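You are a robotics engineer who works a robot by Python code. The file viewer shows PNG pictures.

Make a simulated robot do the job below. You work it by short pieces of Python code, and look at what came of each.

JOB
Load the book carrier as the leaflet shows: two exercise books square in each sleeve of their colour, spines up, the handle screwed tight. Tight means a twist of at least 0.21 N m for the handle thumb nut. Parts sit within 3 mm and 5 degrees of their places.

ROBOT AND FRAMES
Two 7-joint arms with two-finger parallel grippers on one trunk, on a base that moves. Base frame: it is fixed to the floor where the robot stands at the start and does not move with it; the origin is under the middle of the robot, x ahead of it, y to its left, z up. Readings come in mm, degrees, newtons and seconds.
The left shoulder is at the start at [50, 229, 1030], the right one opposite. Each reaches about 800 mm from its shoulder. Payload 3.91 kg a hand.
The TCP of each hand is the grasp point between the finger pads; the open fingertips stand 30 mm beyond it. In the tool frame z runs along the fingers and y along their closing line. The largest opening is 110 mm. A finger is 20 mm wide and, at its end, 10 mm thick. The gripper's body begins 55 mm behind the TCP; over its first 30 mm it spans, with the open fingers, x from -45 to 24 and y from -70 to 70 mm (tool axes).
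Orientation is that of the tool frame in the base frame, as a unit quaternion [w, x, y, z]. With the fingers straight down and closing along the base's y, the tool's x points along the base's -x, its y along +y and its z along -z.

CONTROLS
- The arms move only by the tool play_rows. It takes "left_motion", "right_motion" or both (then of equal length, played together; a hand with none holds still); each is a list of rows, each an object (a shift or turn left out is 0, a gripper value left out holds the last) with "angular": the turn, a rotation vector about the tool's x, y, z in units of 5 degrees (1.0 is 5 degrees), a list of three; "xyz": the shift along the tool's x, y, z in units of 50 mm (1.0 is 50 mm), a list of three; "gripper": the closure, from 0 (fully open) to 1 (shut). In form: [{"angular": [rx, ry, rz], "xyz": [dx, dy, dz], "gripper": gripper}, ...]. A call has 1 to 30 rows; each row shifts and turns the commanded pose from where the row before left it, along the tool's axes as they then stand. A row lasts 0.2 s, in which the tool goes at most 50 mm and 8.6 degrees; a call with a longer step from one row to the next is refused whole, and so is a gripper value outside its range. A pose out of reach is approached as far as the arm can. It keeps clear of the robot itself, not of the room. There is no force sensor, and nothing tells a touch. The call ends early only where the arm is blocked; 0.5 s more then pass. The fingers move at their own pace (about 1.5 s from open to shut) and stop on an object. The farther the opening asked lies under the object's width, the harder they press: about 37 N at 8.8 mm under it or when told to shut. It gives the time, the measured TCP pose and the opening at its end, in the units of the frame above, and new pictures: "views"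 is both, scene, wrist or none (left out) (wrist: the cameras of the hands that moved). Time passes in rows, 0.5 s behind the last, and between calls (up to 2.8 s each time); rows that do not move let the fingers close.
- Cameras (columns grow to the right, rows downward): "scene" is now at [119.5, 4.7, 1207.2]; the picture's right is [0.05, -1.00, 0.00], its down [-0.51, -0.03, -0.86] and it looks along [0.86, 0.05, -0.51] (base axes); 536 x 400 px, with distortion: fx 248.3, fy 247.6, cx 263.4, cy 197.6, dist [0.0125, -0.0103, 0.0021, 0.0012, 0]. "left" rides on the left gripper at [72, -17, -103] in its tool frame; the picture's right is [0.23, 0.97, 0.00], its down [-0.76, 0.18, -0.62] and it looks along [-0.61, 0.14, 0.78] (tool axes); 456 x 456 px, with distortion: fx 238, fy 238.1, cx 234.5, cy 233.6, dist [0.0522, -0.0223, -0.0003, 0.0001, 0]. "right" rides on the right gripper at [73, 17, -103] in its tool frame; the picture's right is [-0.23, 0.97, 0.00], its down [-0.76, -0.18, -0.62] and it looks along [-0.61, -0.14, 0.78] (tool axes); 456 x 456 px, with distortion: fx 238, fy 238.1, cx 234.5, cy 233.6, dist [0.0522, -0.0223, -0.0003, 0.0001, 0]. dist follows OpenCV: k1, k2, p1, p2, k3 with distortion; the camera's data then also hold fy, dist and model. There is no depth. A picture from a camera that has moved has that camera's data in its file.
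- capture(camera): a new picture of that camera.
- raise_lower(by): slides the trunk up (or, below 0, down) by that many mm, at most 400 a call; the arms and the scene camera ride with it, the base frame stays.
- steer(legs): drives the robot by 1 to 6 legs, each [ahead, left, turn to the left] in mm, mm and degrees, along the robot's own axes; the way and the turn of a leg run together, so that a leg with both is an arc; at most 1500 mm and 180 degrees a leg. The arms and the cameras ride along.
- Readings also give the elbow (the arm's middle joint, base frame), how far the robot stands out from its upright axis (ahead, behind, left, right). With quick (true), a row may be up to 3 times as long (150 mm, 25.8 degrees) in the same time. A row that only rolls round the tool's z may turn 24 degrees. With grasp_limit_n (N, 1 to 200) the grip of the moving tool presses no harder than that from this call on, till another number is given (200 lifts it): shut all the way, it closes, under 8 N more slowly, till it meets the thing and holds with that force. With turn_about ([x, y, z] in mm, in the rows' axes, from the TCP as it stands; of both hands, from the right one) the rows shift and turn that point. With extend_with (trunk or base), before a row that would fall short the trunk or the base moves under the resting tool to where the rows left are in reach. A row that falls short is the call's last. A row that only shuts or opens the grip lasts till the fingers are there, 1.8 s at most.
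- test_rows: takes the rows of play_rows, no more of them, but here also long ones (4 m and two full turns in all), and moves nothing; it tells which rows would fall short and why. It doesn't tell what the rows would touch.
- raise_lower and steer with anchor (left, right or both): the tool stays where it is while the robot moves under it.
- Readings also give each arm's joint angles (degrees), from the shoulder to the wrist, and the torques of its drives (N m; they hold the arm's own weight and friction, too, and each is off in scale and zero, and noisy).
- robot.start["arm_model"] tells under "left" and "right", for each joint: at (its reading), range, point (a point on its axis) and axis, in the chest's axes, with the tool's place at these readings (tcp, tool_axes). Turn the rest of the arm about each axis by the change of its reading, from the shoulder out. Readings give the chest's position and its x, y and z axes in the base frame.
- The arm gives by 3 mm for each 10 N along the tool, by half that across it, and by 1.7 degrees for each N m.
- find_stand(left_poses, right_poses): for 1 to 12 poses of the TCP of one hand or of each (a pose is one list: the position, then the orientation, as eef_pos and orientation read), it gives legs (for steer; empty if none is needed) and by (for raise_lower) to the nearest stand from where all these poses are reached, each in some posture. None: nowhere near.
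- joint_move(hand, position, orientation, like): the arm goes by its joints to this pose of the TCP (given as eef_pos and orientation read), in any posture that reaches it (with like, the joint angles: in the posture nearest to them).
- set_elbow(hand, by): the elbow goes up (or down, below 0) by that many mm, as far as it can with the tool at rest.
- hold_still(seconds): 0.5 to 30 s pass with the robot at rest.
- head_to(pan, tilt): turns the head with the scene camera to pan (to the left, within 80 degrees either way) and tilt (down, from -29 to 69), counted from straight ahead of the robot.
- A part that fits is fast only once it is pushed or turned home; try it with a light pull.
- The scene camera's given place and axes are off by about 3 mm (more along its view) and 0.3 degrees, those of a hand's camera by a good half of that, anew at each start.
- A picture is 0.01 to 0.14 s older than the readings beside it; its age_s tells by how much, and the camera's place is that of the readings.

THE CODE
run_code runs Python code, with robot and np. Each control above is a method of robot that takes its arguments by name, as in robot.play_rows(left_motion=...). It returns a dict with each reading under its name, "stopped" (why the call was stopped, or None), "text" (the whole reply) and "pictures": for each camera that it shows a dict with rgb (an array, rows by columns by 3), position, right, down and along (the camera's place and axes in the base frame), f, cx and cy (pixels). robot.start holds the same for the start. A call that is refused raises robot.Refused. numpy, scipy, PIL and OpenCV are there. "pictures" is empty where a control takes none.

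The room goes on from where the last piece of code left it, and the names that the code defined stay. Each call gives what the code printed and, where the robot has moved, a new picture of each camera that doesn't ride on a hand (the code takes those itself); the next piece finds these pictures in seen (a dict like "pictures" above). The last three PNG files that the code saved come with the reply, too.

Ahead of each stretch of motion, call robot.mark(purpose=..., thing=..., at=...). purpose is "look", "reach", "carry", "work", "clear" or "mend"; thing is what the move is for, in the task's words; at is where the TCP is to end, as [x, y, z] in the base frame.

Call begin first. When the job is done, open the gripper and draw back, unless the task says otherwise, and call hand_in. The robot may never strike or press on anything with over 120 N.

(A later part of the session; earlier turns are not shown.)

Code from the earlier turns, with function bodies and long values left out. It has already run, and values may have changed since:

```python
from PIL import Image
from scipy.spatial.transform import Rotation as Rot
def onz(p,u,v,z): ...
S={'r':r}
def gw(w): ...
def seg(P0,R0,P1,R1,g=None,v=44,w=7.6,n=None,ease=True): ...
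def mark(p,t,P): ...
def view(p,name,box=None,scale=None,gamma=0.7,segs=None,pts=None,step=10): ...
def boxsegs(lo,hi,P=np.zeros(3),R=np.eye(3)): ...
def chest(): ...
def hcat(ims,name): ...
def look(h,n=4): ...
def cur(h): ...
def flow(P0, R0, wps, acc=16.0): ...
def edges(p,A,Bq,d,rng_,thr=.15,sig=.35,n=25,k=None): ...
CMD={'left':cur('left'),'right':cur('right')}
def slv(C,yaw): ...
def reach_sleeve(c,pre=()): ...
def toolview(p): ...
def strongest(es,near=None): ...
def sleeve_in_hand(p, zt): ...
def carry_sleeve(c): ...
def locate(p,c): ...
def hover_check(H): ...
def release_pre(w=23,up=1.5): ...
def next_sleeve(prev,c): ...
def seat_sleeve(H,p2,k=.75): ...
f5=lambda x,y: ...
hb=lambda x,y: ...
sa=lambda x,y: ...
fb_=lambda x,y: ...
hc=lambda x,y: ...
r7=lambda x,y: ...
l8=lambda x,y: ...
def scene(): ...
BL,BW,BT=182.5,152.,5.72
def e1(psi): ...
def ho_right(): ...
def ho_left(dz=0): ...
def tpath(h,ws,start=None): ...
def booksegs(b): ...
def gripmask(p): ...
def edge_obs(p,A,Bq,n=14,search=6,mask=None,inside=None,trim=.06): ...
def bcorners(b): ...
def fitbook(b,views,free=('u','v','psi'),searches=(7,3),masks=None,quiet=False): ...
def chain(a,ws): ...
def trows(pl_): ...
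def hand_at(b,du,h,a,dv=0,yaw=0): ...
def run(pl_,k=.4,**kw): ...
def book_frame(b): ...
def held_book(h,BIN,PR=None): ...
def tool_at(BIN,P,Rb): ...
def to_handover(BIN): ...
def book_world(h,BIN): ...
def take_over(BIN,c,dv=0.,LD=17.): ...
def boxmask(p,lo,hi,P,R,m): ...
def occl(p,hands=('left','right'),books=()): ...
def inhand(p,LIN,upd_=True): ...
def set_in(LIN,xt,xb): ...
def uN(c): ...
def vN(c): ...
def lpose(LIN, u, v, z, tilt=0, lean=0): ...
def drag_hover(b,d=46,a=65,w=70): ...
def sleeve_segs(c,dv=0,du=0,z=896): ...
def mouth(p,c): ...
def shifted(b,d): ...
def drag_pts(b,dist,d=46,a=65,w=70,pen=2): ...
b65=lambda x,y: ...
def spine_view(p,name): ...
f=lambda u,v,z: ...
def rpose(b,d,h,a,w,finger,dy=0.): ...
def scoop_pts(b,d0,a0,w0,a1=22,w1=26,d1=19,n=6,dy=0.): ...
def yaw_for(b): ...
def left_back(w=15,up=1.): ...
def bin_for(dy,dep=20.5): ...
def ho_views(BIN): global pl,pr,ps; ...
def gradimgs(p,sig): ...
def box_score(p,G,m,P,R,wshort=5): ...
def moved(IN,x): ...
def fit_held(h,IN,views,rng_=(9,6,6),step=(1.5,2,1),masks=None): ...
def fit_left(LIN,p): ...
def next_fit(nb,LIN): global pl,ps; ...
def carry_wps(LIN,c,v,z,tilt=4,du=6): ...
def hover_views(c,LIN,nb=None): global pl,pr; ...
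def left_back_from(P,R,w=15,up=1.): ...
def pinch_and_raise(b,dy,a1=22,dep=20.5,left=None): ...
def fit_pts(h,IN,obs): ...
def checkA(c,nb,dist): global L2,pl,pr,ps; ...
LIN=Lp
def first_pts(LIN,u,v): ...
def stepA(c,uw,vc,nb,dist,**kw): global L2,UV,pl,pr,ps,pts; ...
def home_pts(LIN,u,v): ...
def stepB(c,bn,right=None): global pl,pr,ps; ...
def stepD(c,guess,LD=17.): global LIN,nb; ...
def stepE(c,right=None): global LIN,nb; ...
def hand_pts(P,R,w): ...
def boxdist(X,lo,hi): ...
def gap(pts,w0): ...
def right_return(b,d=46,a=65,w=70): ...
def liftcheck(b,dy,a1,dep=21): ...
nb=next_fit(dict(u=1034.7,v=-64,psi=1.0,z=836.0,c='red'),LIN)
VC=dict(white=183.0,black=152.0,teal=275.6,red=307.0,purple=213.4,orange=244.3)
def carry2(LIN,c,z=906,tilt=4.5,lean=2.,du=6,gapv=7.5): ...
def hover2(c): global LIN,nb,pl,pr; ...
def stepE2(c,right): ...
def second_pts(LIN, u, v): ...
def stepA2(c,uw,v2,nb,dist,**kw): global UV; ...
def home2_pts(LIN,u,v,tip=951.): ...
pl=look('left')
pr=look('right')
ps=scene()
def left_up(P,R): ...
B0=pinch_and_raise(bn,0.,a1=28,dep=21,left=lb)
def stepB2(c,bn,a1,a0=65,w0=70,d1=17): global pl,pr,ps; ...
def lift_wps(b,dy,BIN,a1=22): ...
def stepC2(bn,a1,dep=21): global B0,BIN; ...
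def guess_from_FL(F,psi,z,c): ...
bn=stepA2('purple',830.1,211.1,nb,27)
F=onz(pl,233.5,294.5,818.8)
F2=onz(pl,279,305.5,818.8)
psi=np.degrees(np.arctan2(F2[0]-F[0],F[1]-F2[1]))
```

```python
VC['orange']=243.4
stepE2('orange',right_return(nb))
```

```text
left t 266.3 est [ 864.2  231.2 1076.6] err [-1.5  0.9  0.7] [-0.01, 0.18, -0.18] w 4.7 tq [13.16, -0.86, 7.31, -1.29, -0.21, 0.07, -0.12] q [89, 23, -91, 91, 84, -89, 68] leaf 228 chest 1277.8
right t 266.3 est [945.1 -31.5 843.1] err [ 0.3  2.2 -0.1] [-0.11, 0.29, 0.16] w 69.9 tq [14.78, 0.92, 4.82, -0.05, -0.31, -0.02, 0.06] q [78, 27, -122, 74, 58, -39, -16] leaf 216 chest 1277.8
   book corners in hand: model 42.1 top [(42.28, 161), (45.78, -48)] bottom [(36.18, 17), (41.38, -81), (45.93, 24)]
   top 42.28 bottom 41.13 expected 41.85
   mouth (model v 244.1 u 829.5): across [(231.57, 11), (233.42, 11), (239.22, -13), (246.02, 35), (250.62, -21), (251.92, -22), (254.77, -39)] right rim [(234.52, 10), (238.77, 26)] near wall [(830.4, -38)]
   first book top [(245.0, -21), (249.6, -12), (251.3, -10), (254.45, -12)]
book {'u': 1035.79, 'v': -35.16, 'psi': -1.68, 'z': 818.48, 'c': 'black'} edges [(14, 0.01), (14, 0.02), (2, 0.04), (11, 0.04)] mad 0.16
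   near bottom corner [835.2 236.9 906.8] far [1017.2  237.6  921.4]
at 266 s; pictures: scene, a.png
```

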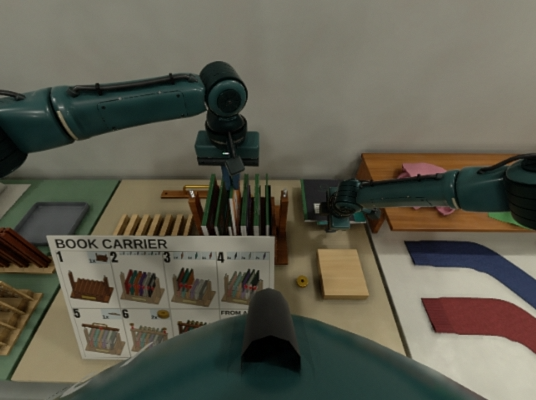

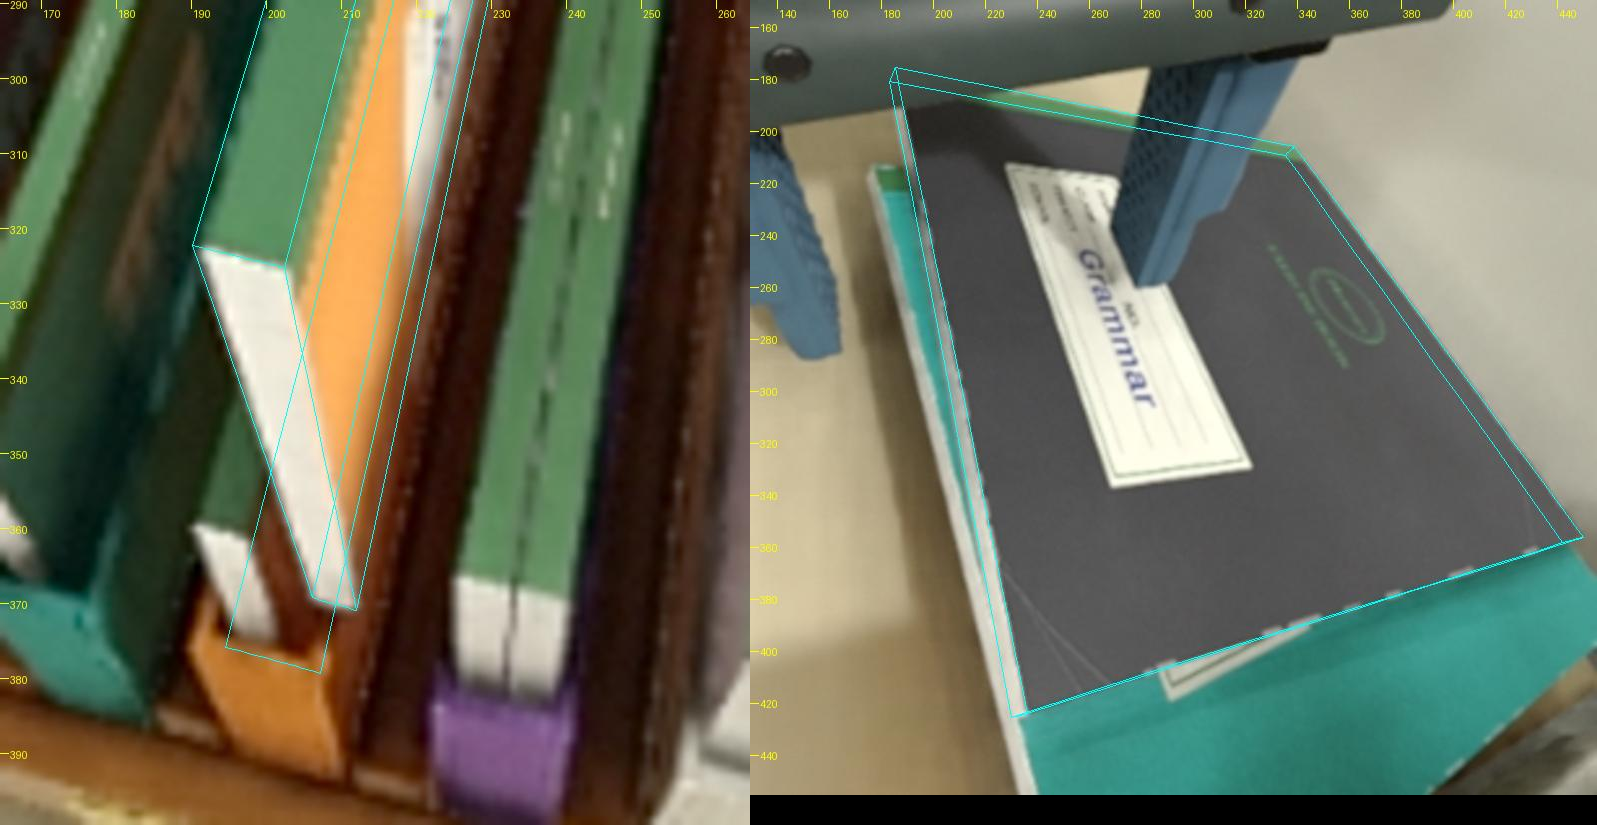

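```python
bn=stepA2('orange',830.5,243.8,nb,35)
```

```text
left t 268.8 est [ 872.2  240.9 1042.2] err [ 1.4 -1.4 -0.9] [0.1, -0.1, 0.12] w 5.5 tq [13.07, -1.39, 7.18, -0.66, -0.14, 0.13, -0.19] q [86, 23, -92, 86, 86, -87, 63] leaf 204 chest 1275.0
right t 268.8 est [912.4 -32.2 831.6] err [ 1.2 -0.7  2.7] [0.04, -1.41, -0.04] w 70.2 tq [8.82, 1.01, 2.08, 0.41, 0.69, -0.27, 0.05] q [77, 30, -123, 81, 46, -41, -5] leaf 199 chest 1275.0
   book corners in hand: model 41.7 top [(42.4, 168), (45.85, -46)] bottom [(37.25, -32), (39.5, 26), (47.8, -30)]
   top 42.4 bottom 41.25 expected 41.25
book {'u': 1002.74, 'v': -34.33, 'psi': -1.5, 'z': 818.48, 'c': 'black'} edges [(14, -0.01), (14, 0.04), (1, 0.25), (10, -0.05)] mad 0.19
at 269 s; pictures: scene, a.png
```

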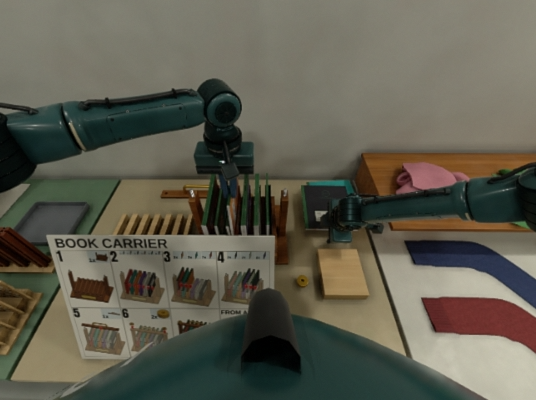

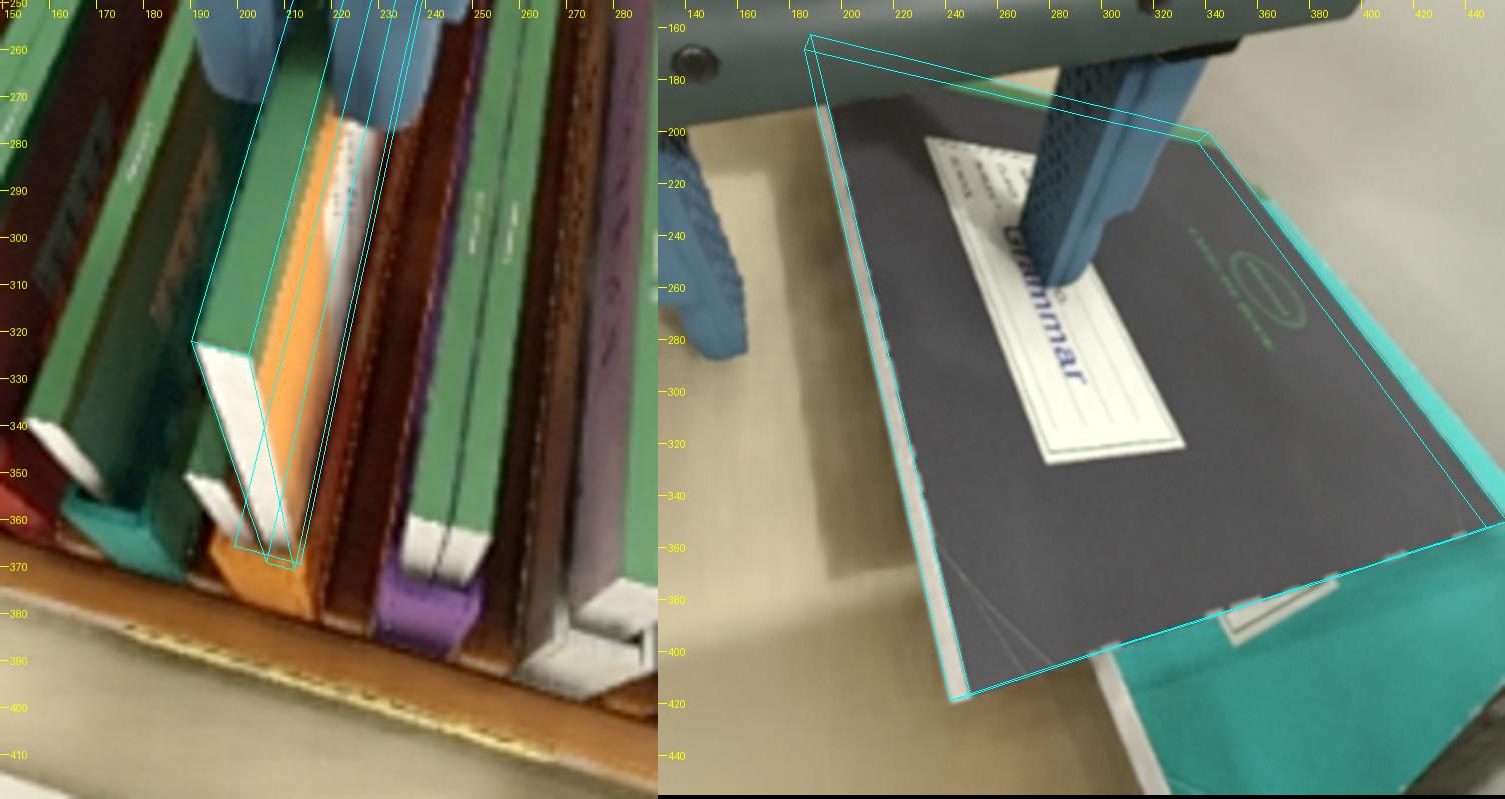

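```python
UV=(830.5,244.6)
stepB2('orange',bn,41,d1=15)
```

```text
gap [ 7.8 11.5]
left t 270.5 est [874.7 245.4 980.6] err [ 0.8  0.8 -0.1] [0.08, -0.39, 0.27] w 12.5 tq [12.46, -1.02, 6.72, -0.66, -0.03, -0.03, -0.15] q [80, 23, -96, 82, 82, -80, 61] leaf 164 chest 1275.1
right t 270.5 est [909.9 -32.9 828.1] err [-2.5 -1.   2.4] [0.21, -0.82, 0.1] w 27.9 tq [9.69, 2.68, 3.23, 0.4, 0.31, -0.02, -0.01] q [64, 34, -118, 87, -2, -50, 24] leaf 185 chest 1275.1
at 271 s; pictures: scene, a.png
```

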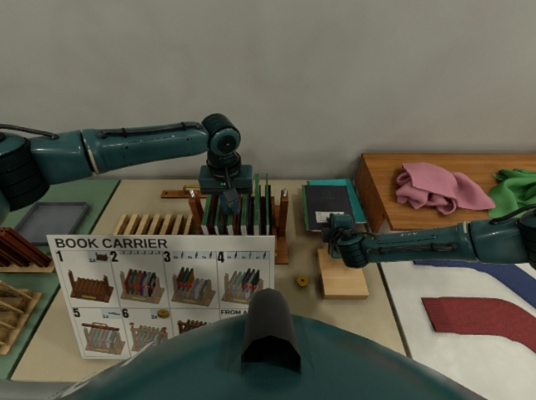

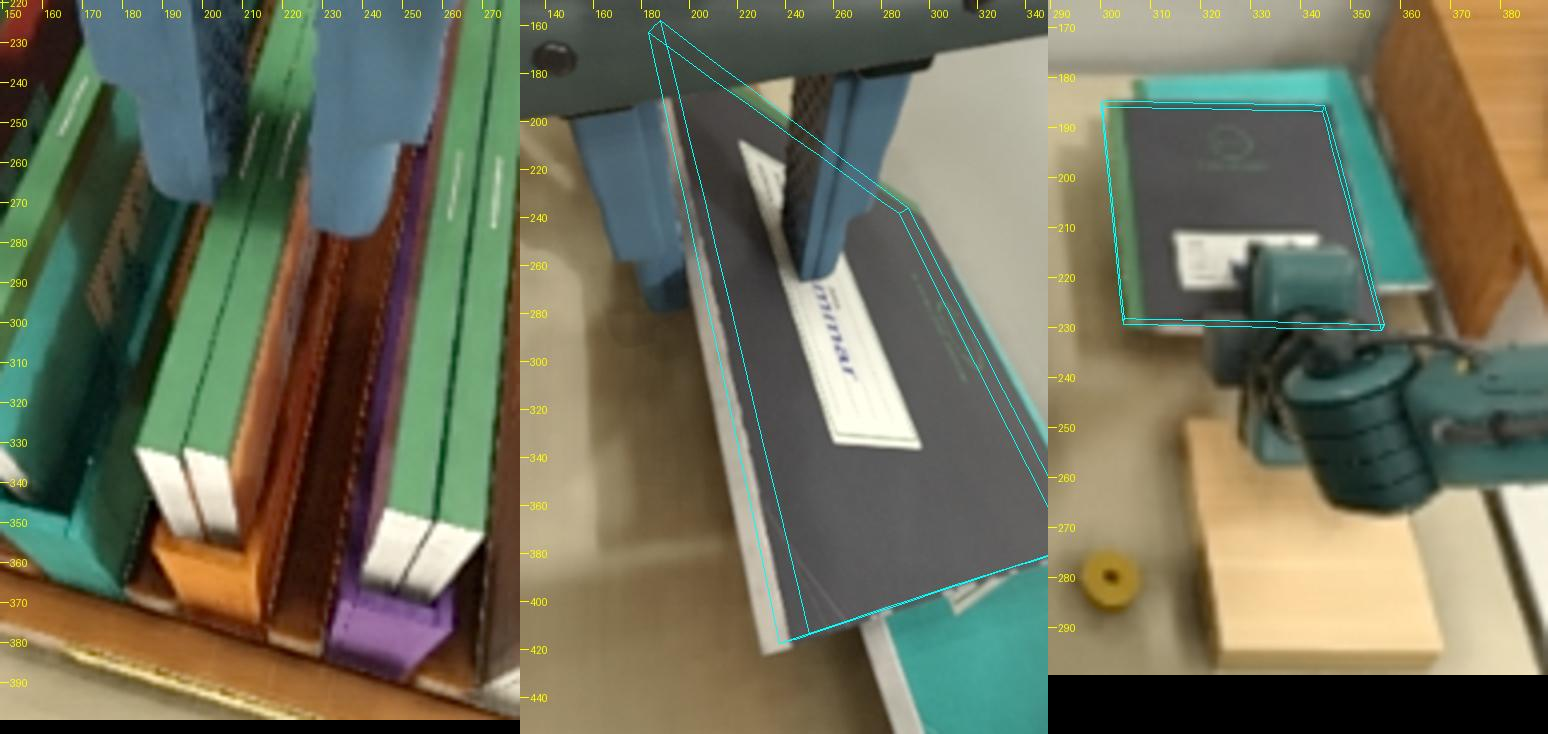

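```python
stepC2(bn,41,dep=25)
```

```text
gap [10.5 28.5]
rows 11 19
right t 275.4 est [ 796.1   40.3 1018.6] err [ 1.1  0.3 -1.4] [-0.18, -0.06, 0.04] w 4.7 tq [7.92, 2.3, 4.15, 4.06, -1.3, -0.27, 0.11] q [44, 40, -100, 122, -52, -90, 102] leaf 144 chest 1275.5
left t 275.4 est [ 844.3   40.  1158.9] err [ 2.3 -0.3 -1.1] [-0.01, 0.02, 0.27] w 29.9 tq [12.48, -0.31, 6.16, -1.19, -0.05, 0.01, -0.15] q [96, -11, -84, 59, 93, -97, 71] leaf 265 chest 1275.5
   held fit: along, up, turn, side(other hand), side(scene) [3.25, 1.21, -0.99, 0.51, -1.26]
at 275 s; pictures: scene, a.png
```

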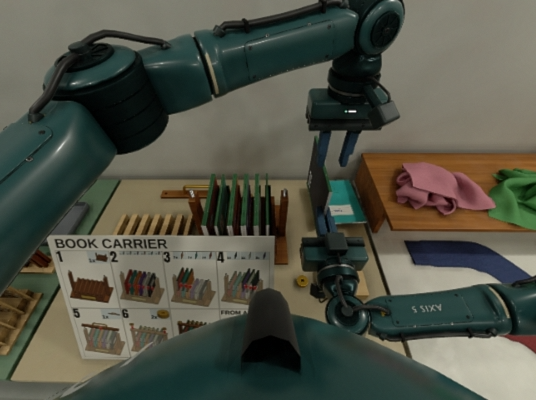

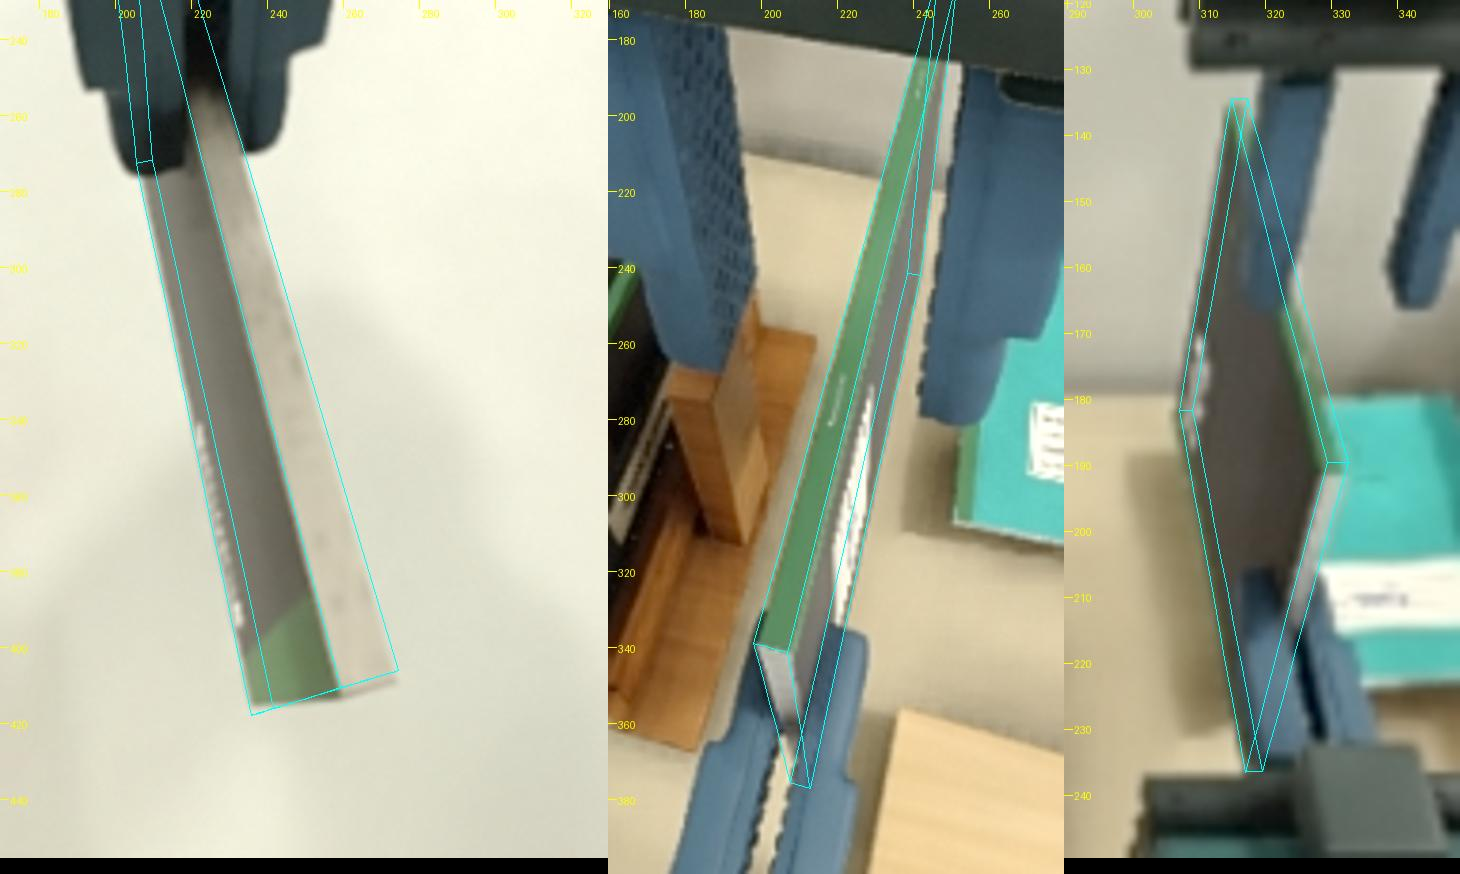

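```python
BIN,x=fit_pts('right',B0,[(pr,[0,-BW/2,0],(266.7,411.3)),(pl,[0,BW/2,0],(203,340.3)),(pr,[BL,-BW/2,0],(238,414.7))])
F=onz(pl,250.5,306,813.); print(F)
stepD('black',guess_from_FL(F,1.2,813.,'teal'),LD=14.)
print('first book top',edges(ps,[845,0,947],[900,0,947],[0,1,0],(VC['black']-6,VC['black']+13),sig=.3))
```

```text
[ 4.4  0.4 -0.2  0.3] [ 0.   0.  -0.  -0.  -0.  -0.  -0.   0.1]
[936.4   4.3 813. ]
left t 276.6 est [ 850.2   39.6 1110.2] err [ 2.4 -1.4 -0.7] [0.24, -0.12, 0.27] w 29.9 tq [12.53, -0.04, 6.02, -0.84, -0.07, 0.04, -0.09] q [93, -11, -89, 59, 92, -92, 70] leaf 245 chest 1273.2
left grip 5.2 t 277.8 None
right grip 29.9 t 278.6 None
book in left hand [44.2  1.3 91.3] turn 0.3
book {'u': 1031.24, 'v': -65.8, 'psi': 3.59, 'z': 813.0, 'c': 'teal'} edges [(28, 0.05), (16, 0.3), (9, -0.05), (19, 0.31)] mad 0.28
   book corners in hand: model 44.2 top [(43.73, 96), (46.93, -19)] bottom [(43.78, 44)]
   top 43.73 bottom 44.53 expected 44.53
first book top [(146.75, -4), (152.95, 16), (160.2, -20)]
at 279 s; pictures: scene, a.png
```

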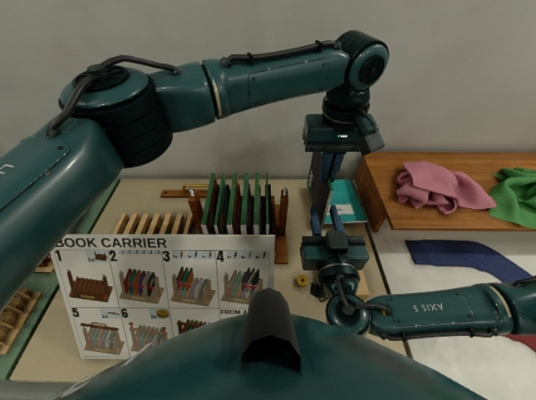

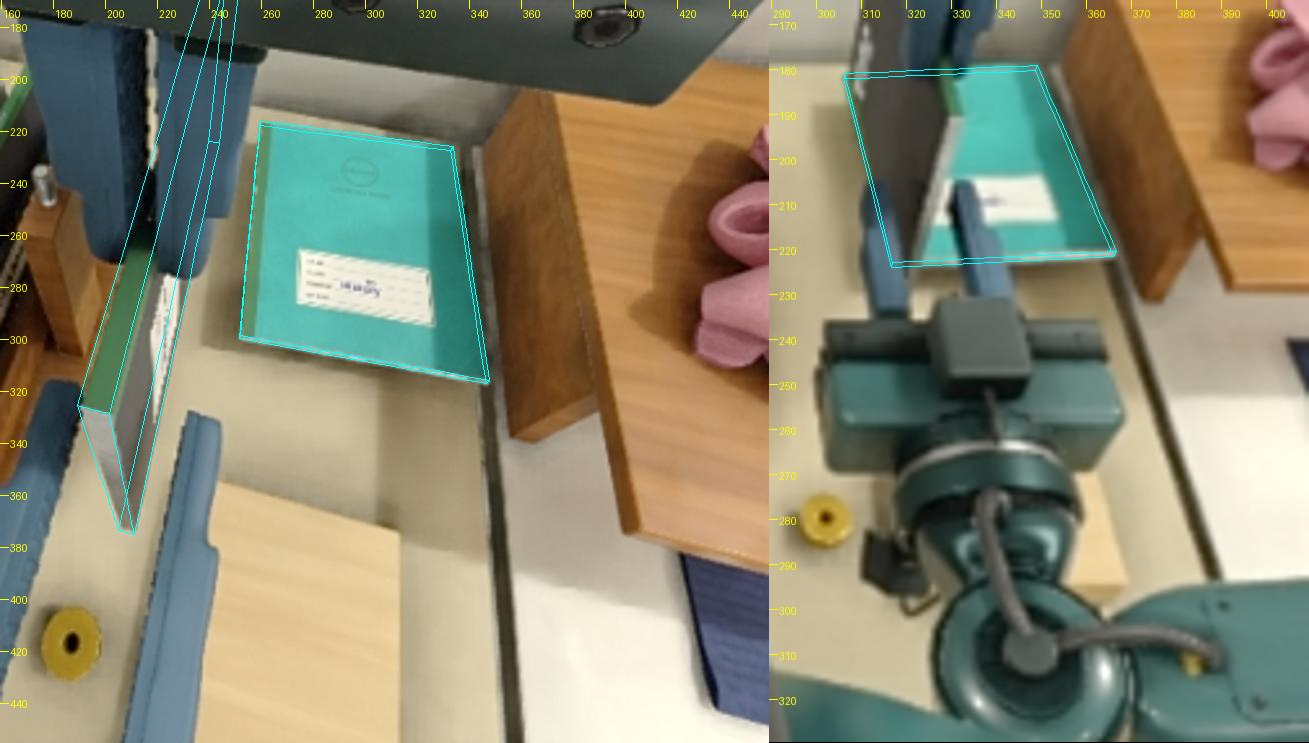

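```python
def pinch_pose(b,a=42,d1=14,w=34,back=0):
    P,R=rpose(b,d1,-(BT+d1*np.tan(np.radians(a))+3.5),a,w,'low'); return P-R@[0,0,back],R
P,R=CMD['right']; hv=pinch_pose(nb,back=34); P1=P-R@[0,0,14]
Rm=R@Rot.from_rotvec(.4*Rot.from_matrix(R.T@hv[1]).as_rotvec()).as_matrix()
rp=[(P-R@[0,0,8],R,None),(P1,R,None)]+flow(P1,R,[(np.array([P1[0]+22,-10,980]),Rm,dict(b=60,w=8.4)),(*pinch_pose(nb,back=75),dict(b=20,g=gw(34),w=8.4)),(*hv,dict(v=28))])
print(len(rp),gap(rp,30),gap([(*pinch_pose(nb),None)],34))
assert gap(rp,30)[0]>5
stepE2('black',rp)
view(pr,'b.png',(130,170,360,456),4,gamma=.45,segs=boxsegs([966,-95,775.5],[1094,7,807.2],np.zeros(3),np.eye(3)))
```

```text
18 [30.2 31. ] [10.6  8.2]
left t 282.6 est [ 868.1  137.3 1075.7] err [ 0.5 -1.6 -0.7] [0.14, 0.13, -0.13] w 5.2 tq [13.51, -0.78, 6.98, -1.08, -0.16, 0.08, -0.15] q [90, 7, -92, 78, 85, -88, 71] leaf 230 chest 1275.5
right t 282.6 est [917.2 -72.4 844.9] err [-0.8  0.5 -1.7] [0.1, 0.34, -0.16] w 33.6 tq [12.31, 2.1, 4.98, 1.08, -0.46, -0.38, 0.07] q [72, 40, -124, 89, -1, -40, 23] leaf 236 chest 1275.5
   book corners in hand: model 44.1 top [(43.73, 147), (46.28, -44)] bottom [(38.83, 14), (43.88, -72)]
   top 43.73 bottom 43.63 expected 44.53
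   mouth (model v 151.3 u 830.2): across [(140.02, 9), (145.92, -17), (154.47, 16), (161.42, -25), (163.77, 8)] right rim [(139.87, 20), (145.52, 10), (147.67, 10)] near wall [(829.62, 7), (831.67, -27)]
   first book top [(148.9, 10), (151.0, 17), (153.3, -11), (156.0, -9), (158.95, -12), (163.4, -19)]
book {'u': 1032.34, 'v': -62.94, 'psi': 3.34, 'z': 814.25, 'c': 'teal'} edges [(14, 0.02), (14, -0.13), (4, 0.24), (13, -0.07)] mad 0.12
   near bottom corner [838.3 143.4 905.4] far [1020.1  144.3  920.4]
at 283 s; pictures: scene, a.png, b.png
```

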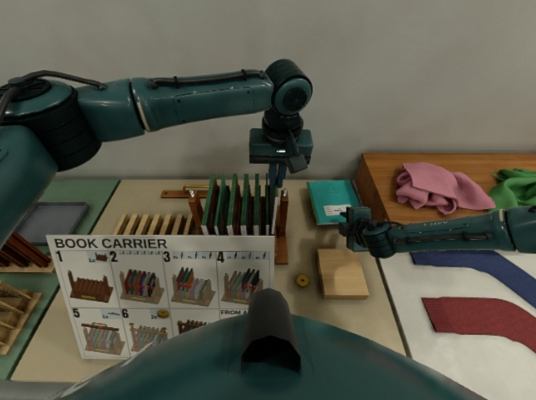

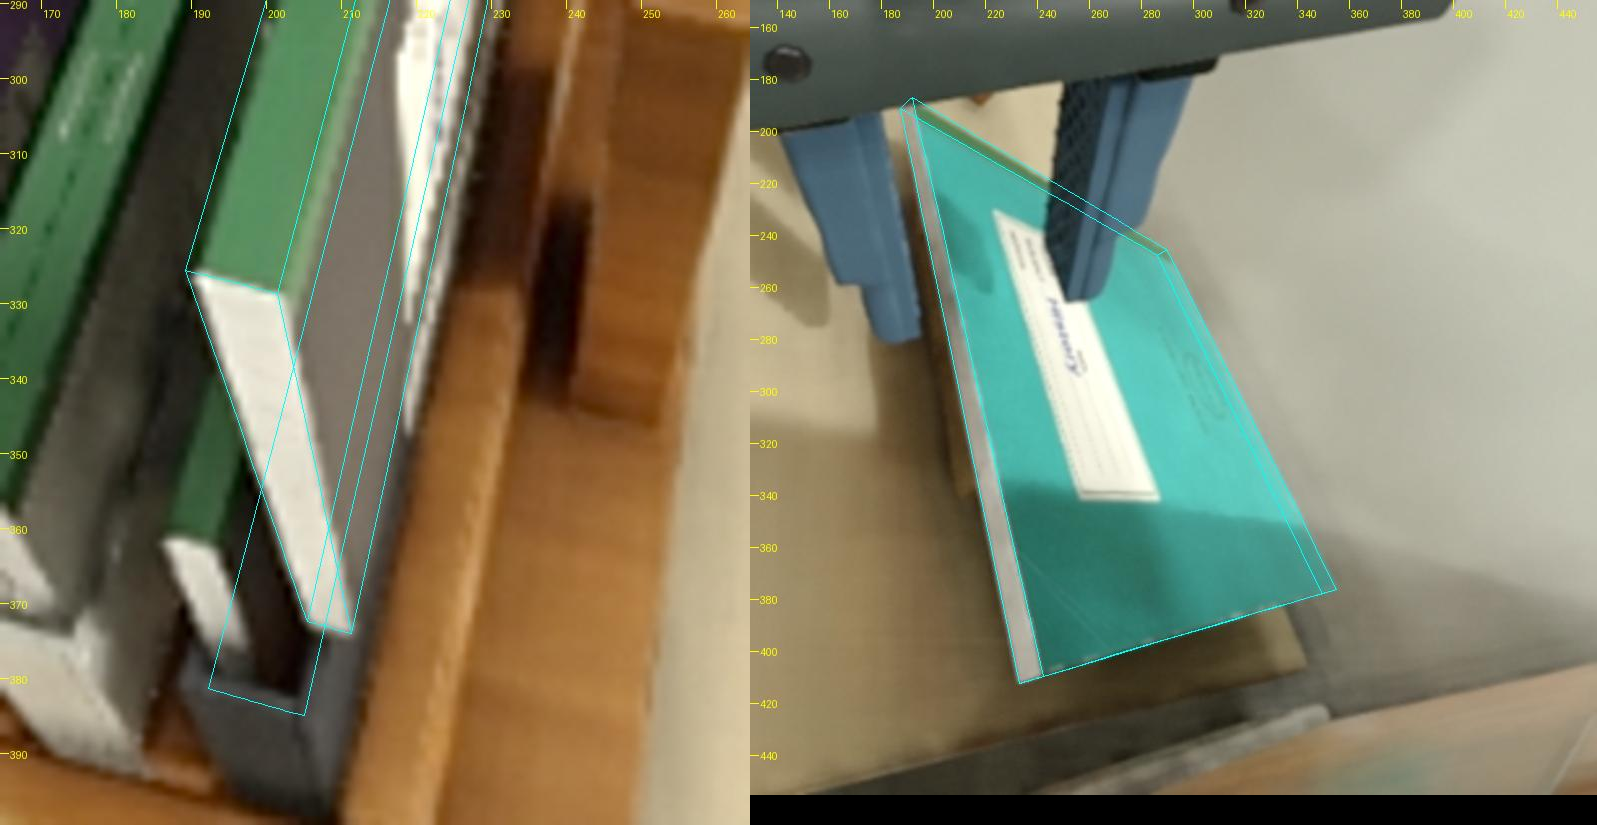

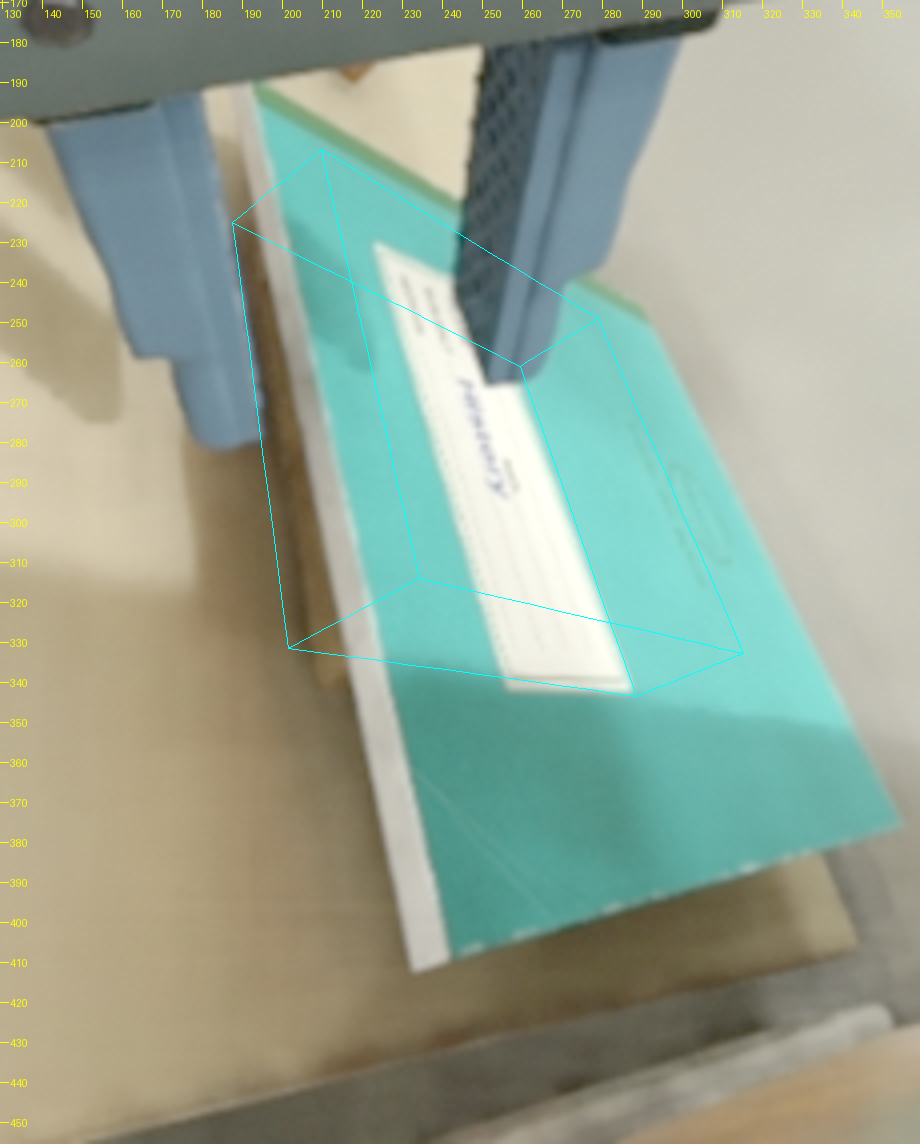

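```python
nb['z']=813.8; bn=dict(nb)
CMD['left']=(pl['P'],pl['R']); CMD['right']=(pr['P'],pr['R']); UV=(831.7,150.3)
rp=flow(*CMD['right'],[(*pinch_pose(bn,back=20),dict(v=14,b=5)),(*pinch_pose(bn),dict(v=12))]); print(gap(rp,34))
mark('carry','black exercise book',lpose(LIN,832.7,150.3,812)[0])
run({'left':second_pts(LIN,*UV),'right':rp},grasp_limit_n=12,k=0)
_=checkA('black',bn,0)
```

```text
[12.  9.]
left t 285.0 est [ 872.3  149.5 1043.7] err [-1.1  0.7  0.2] [0.02, -0.1, -0.04] w 5.3 tq [13.98, -1.39, 7.47, -1.1, -0.12, -0.05, -0.21] q [86, 8, -92, 74, 86, -87, 67] leaf 206 chest 1275.5
right t 285.0 est [943.  -68.4 824.3] err [-1.3 -0.3 -0.4] [-0.56, -0.38, -1.18] w 33.6 tq [13.61, 2.27, 4.86, -1.39, -0.81, -0.13, -0.12] q [68, 35, -122, 79, 0, -38, 24] leaf 238 chest 1275.5
   book corners in hand: model 43.7 top [(43.93, 151), (47.18, -54)] bottom [(37.88, -30), (50.03, 14)]
   top 43.93 bottom 43.83 expected 43.83
book {'u': 1030.6, 'v': -63.88, 'psi': 3.36, 'z': 813.8, 'c': 'teal'} edges [(14, -0.03), (14, 0.39), (0, 0.0), (10, 0.06)] mad 0.18
at 285 s; pictures: scene, a.png
```

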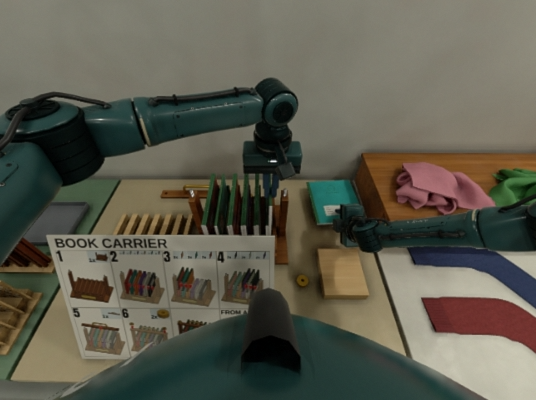

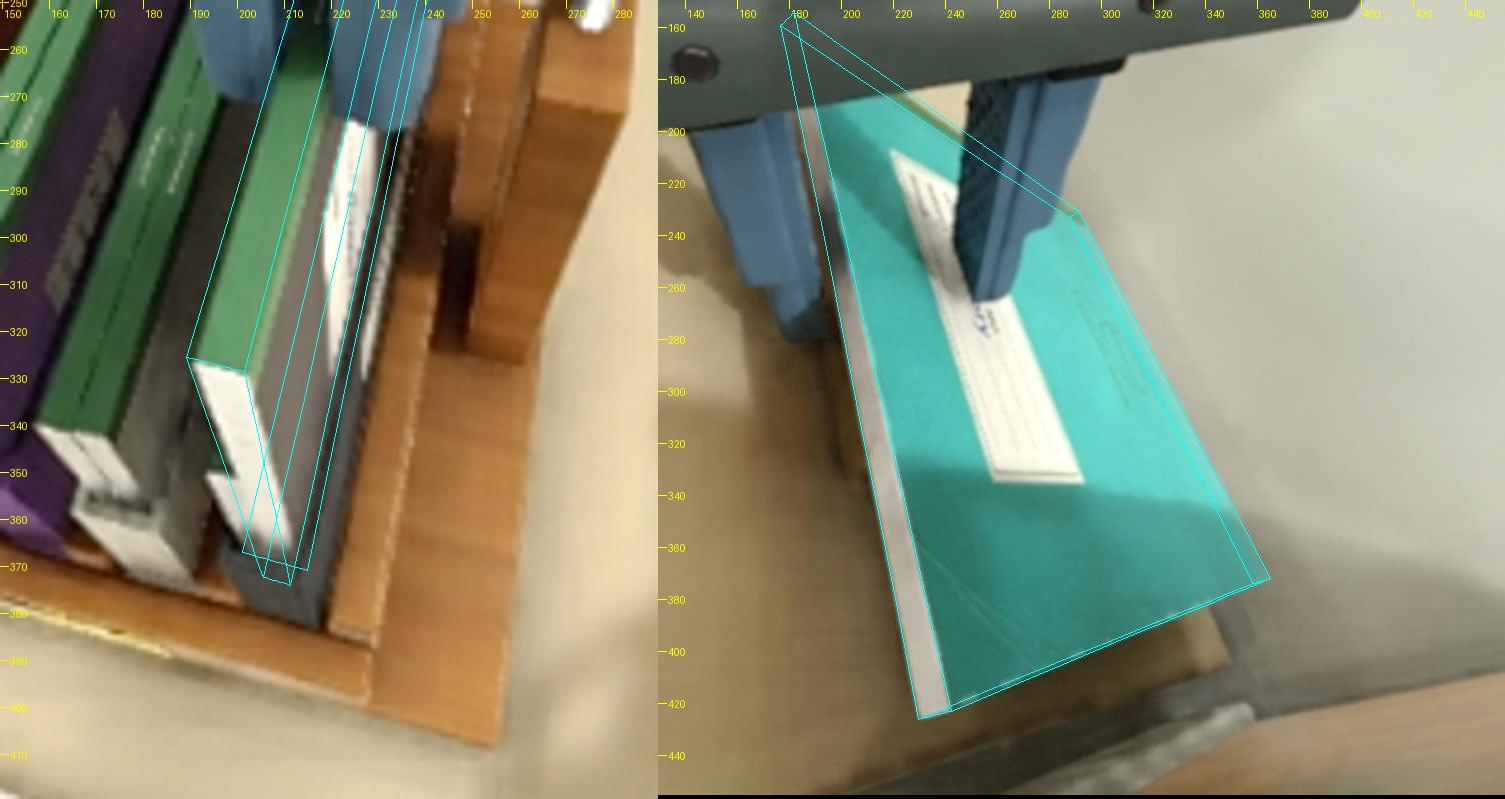

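```python
ps=scene(); P,R=cur('right'); C=P+R@[73,17,-103]; print(C, pr['position'])
view(ps,'a.png',(320,185,410,265),12,pts=[C,np.array([859,-161.5,893.5])])
print(S['r']['right_joint torques'], S['r']['right_joint angles'])
view(pr,'b.png')
```

```text
[ 857.5 -144.1  880.8] [ 858.1 -144.   880.6]
[13.61, 2.27, 4.86, -1.39, -0.81, -0.13, -0.12] [68.5, 34.9, -121.8, 78.9, 0.0, -38.1, 23.8]
at 285 s; pictures: a.png, b.png
```

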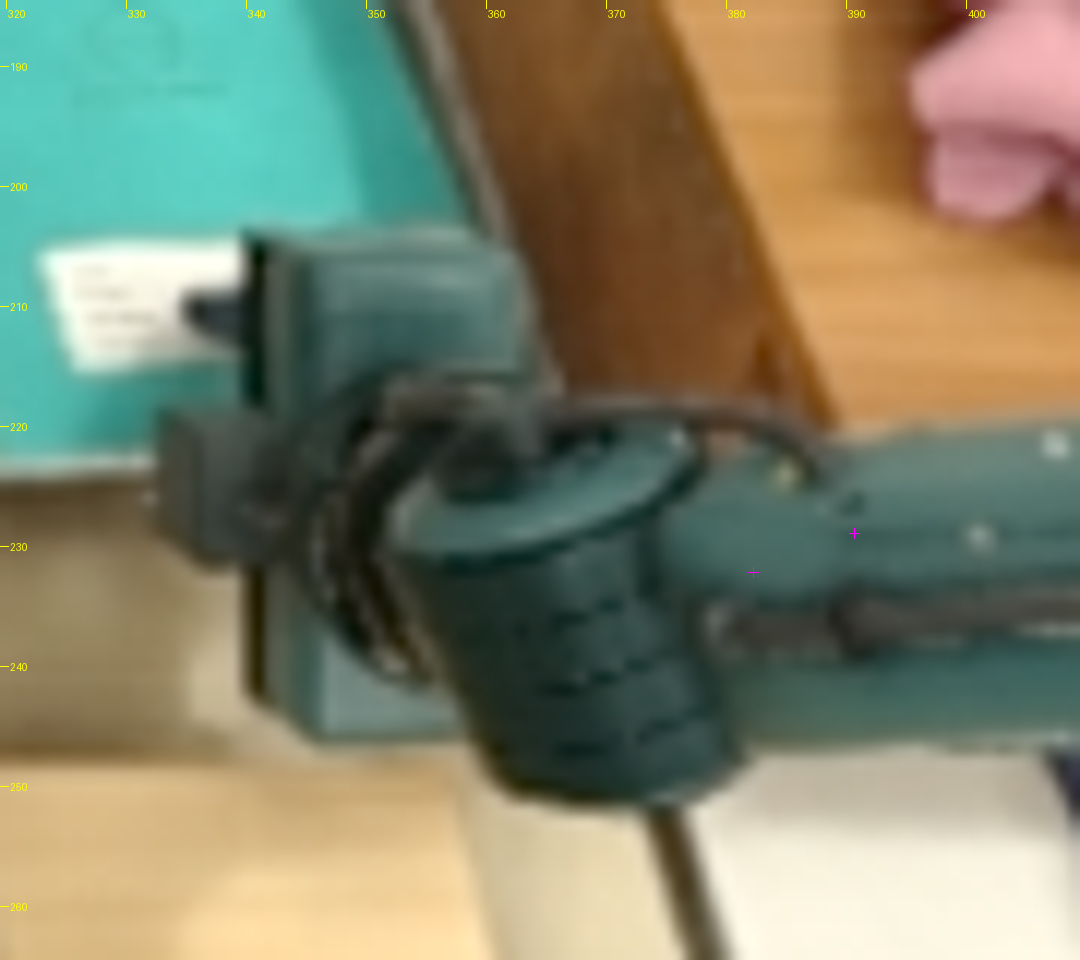

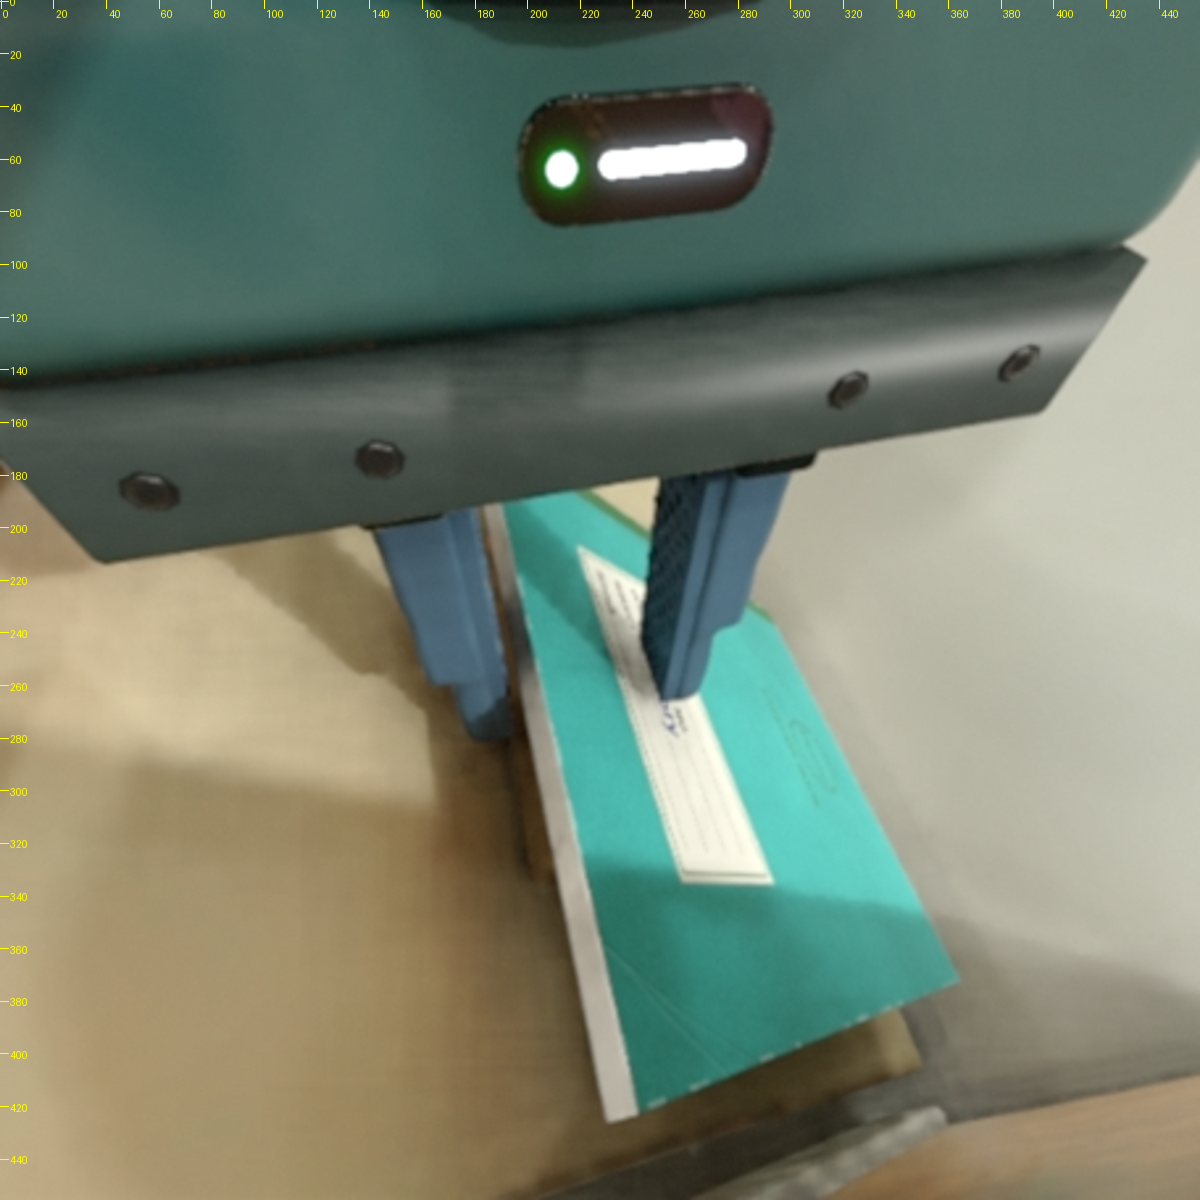

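```python
dy=-7.
a=42;d1=13.; tgt=rpose(bn,d1,-(BT+d1*np.tan(np.radians(a))+4.2),a,34,'low',dy)
rp=seg(*CMD['right'],*tgt,n=3); print(gap(rp,34))
hp=home2_pts(LIN,*UV); mark('carry','black exercise book',hp[-1][0])
run({'left':hp,'right':rp},grasp_limit_n=32)
pl=look('left'); pr=look('right'); ps=scene(); ims=[]
view(pl,'tmp_.jpg',(150,220,280,400),4.); ims.append(Image.open('tmp_.jpg').copy())
view(pr,'tmp_.jpg',(130,150,390,456),2.4,segs=booksegs(bn)); ims.append(Image.open('tmp_.jpg').copy())
hcat(ims,'a.png'); print(pr['position'])
```

```text
[11.3  9.1]
left t 286.7 est [874.8 151.5 980.5] err [-1.6  1.2 -0.4] [-0.33, -0.17, -0.05] w 12.5 tq [13.45, -1.13, 6.3, -0.1, -0.06, -0.02, -0.13] q [80, 7, -95, 71, 83, -80, 65] leaf 167 chest 1277.5
right t 286.7 est [943.3 -68.5 824.9] err [-0.1 -1.7  0. ] [-0.18, -0.19, 0.09] w 33.6 tq [13.57, 2.08, 4.44, 0.49, -0.37, -0.37, 0.03] q [69, 33, -122, 79, 4, -43, 26] leaf 228 chest 1277.5
[ 851.4 -135.6  880.9]
at 287 s; pictures: scene, a.png
```

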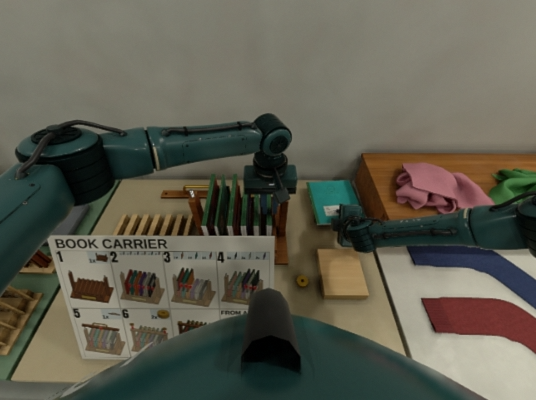

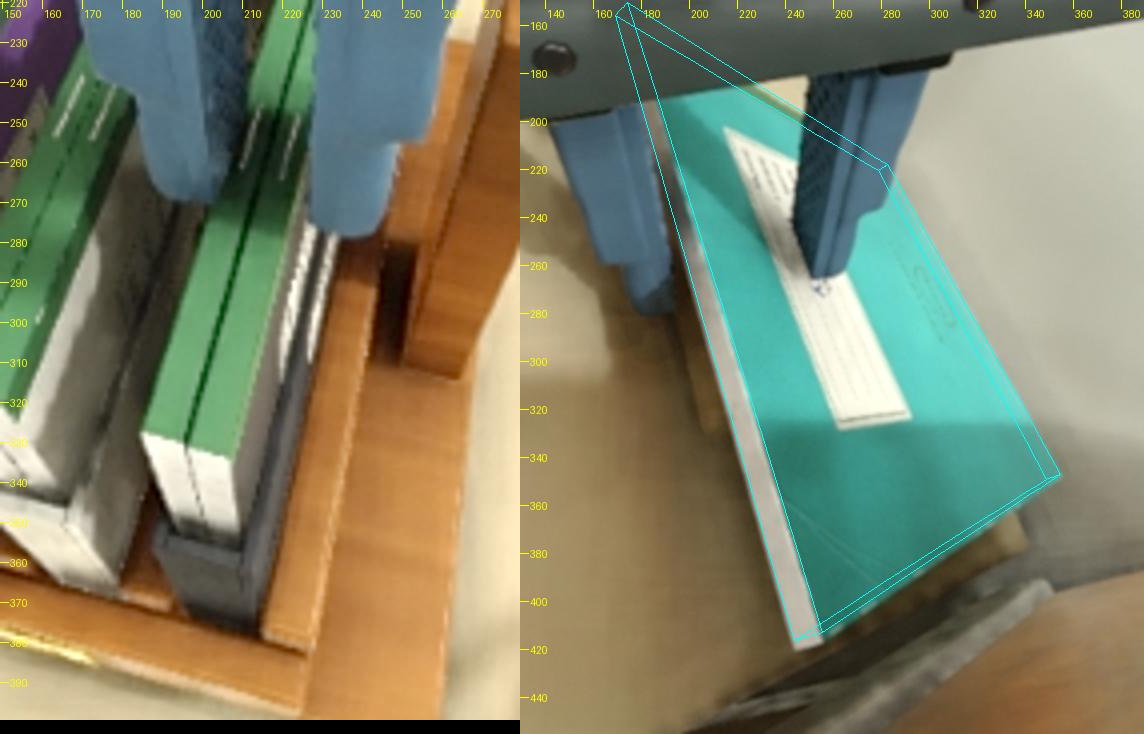

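```python
lp=flow(*CMD['right'],lift_wps(bn,dy,bin_for(dy,20),42)); g=gap(lp,6); print(g)
for P,R,_ in lp[:6]: print(P+R@[81.5,19,-114])
assert g[0]>4
lb=[(*CMD['left'],None)]+left_up(*CMD['left'])
B0=pinch_and_raise(bn,dy,a1=42,dep=20,left=lb)
BIN,x=fit_held('right',B0,[pr,pl,ps],rng_=(7.5,2,4)); ho_views(BIN)
```

```text
[12.3 26.1]
[ 836.7 -142.2  888. ]
[ 827.4 -141.2  890. ]
[ 818.7 -140.2  891.6]
[ 810.8 -139.5  892.6]
[ 790.3 -140.4  894.7]
[ 764.  -137.6  899.6]
rows 9 19
right t 292.0 est [ 791.3   40.1 1024.2] err [1.1 0.2 0.6] [-0.03, -0.04, -0.0] w 4.7 tq [9.04, 2.25, 4.94, 4.24, -1.19, -0.25, 0.0] q [47, 41, -100, 127, -42, -92, 99] leaf 157 chest 1276.3
left t 292.0 est [ 843.2   40.6 1159.5] err [ 1.3  0.3 -0.5] [0.28, -0.06, -0.11] w 29.9 tq [12.17, 0.39, 6.07, -1.45, -0.08, 0.04, -0.14] q [97, -11, -85, 59, 94, -97, 71] leaf 270 chest 1276.3
   held fit: along, up, turn, side(other hand), side(scene) [9.45, 2.06, 2.11, 0.09, -2.64]
at 292 s; pictures: scene, a.png
```

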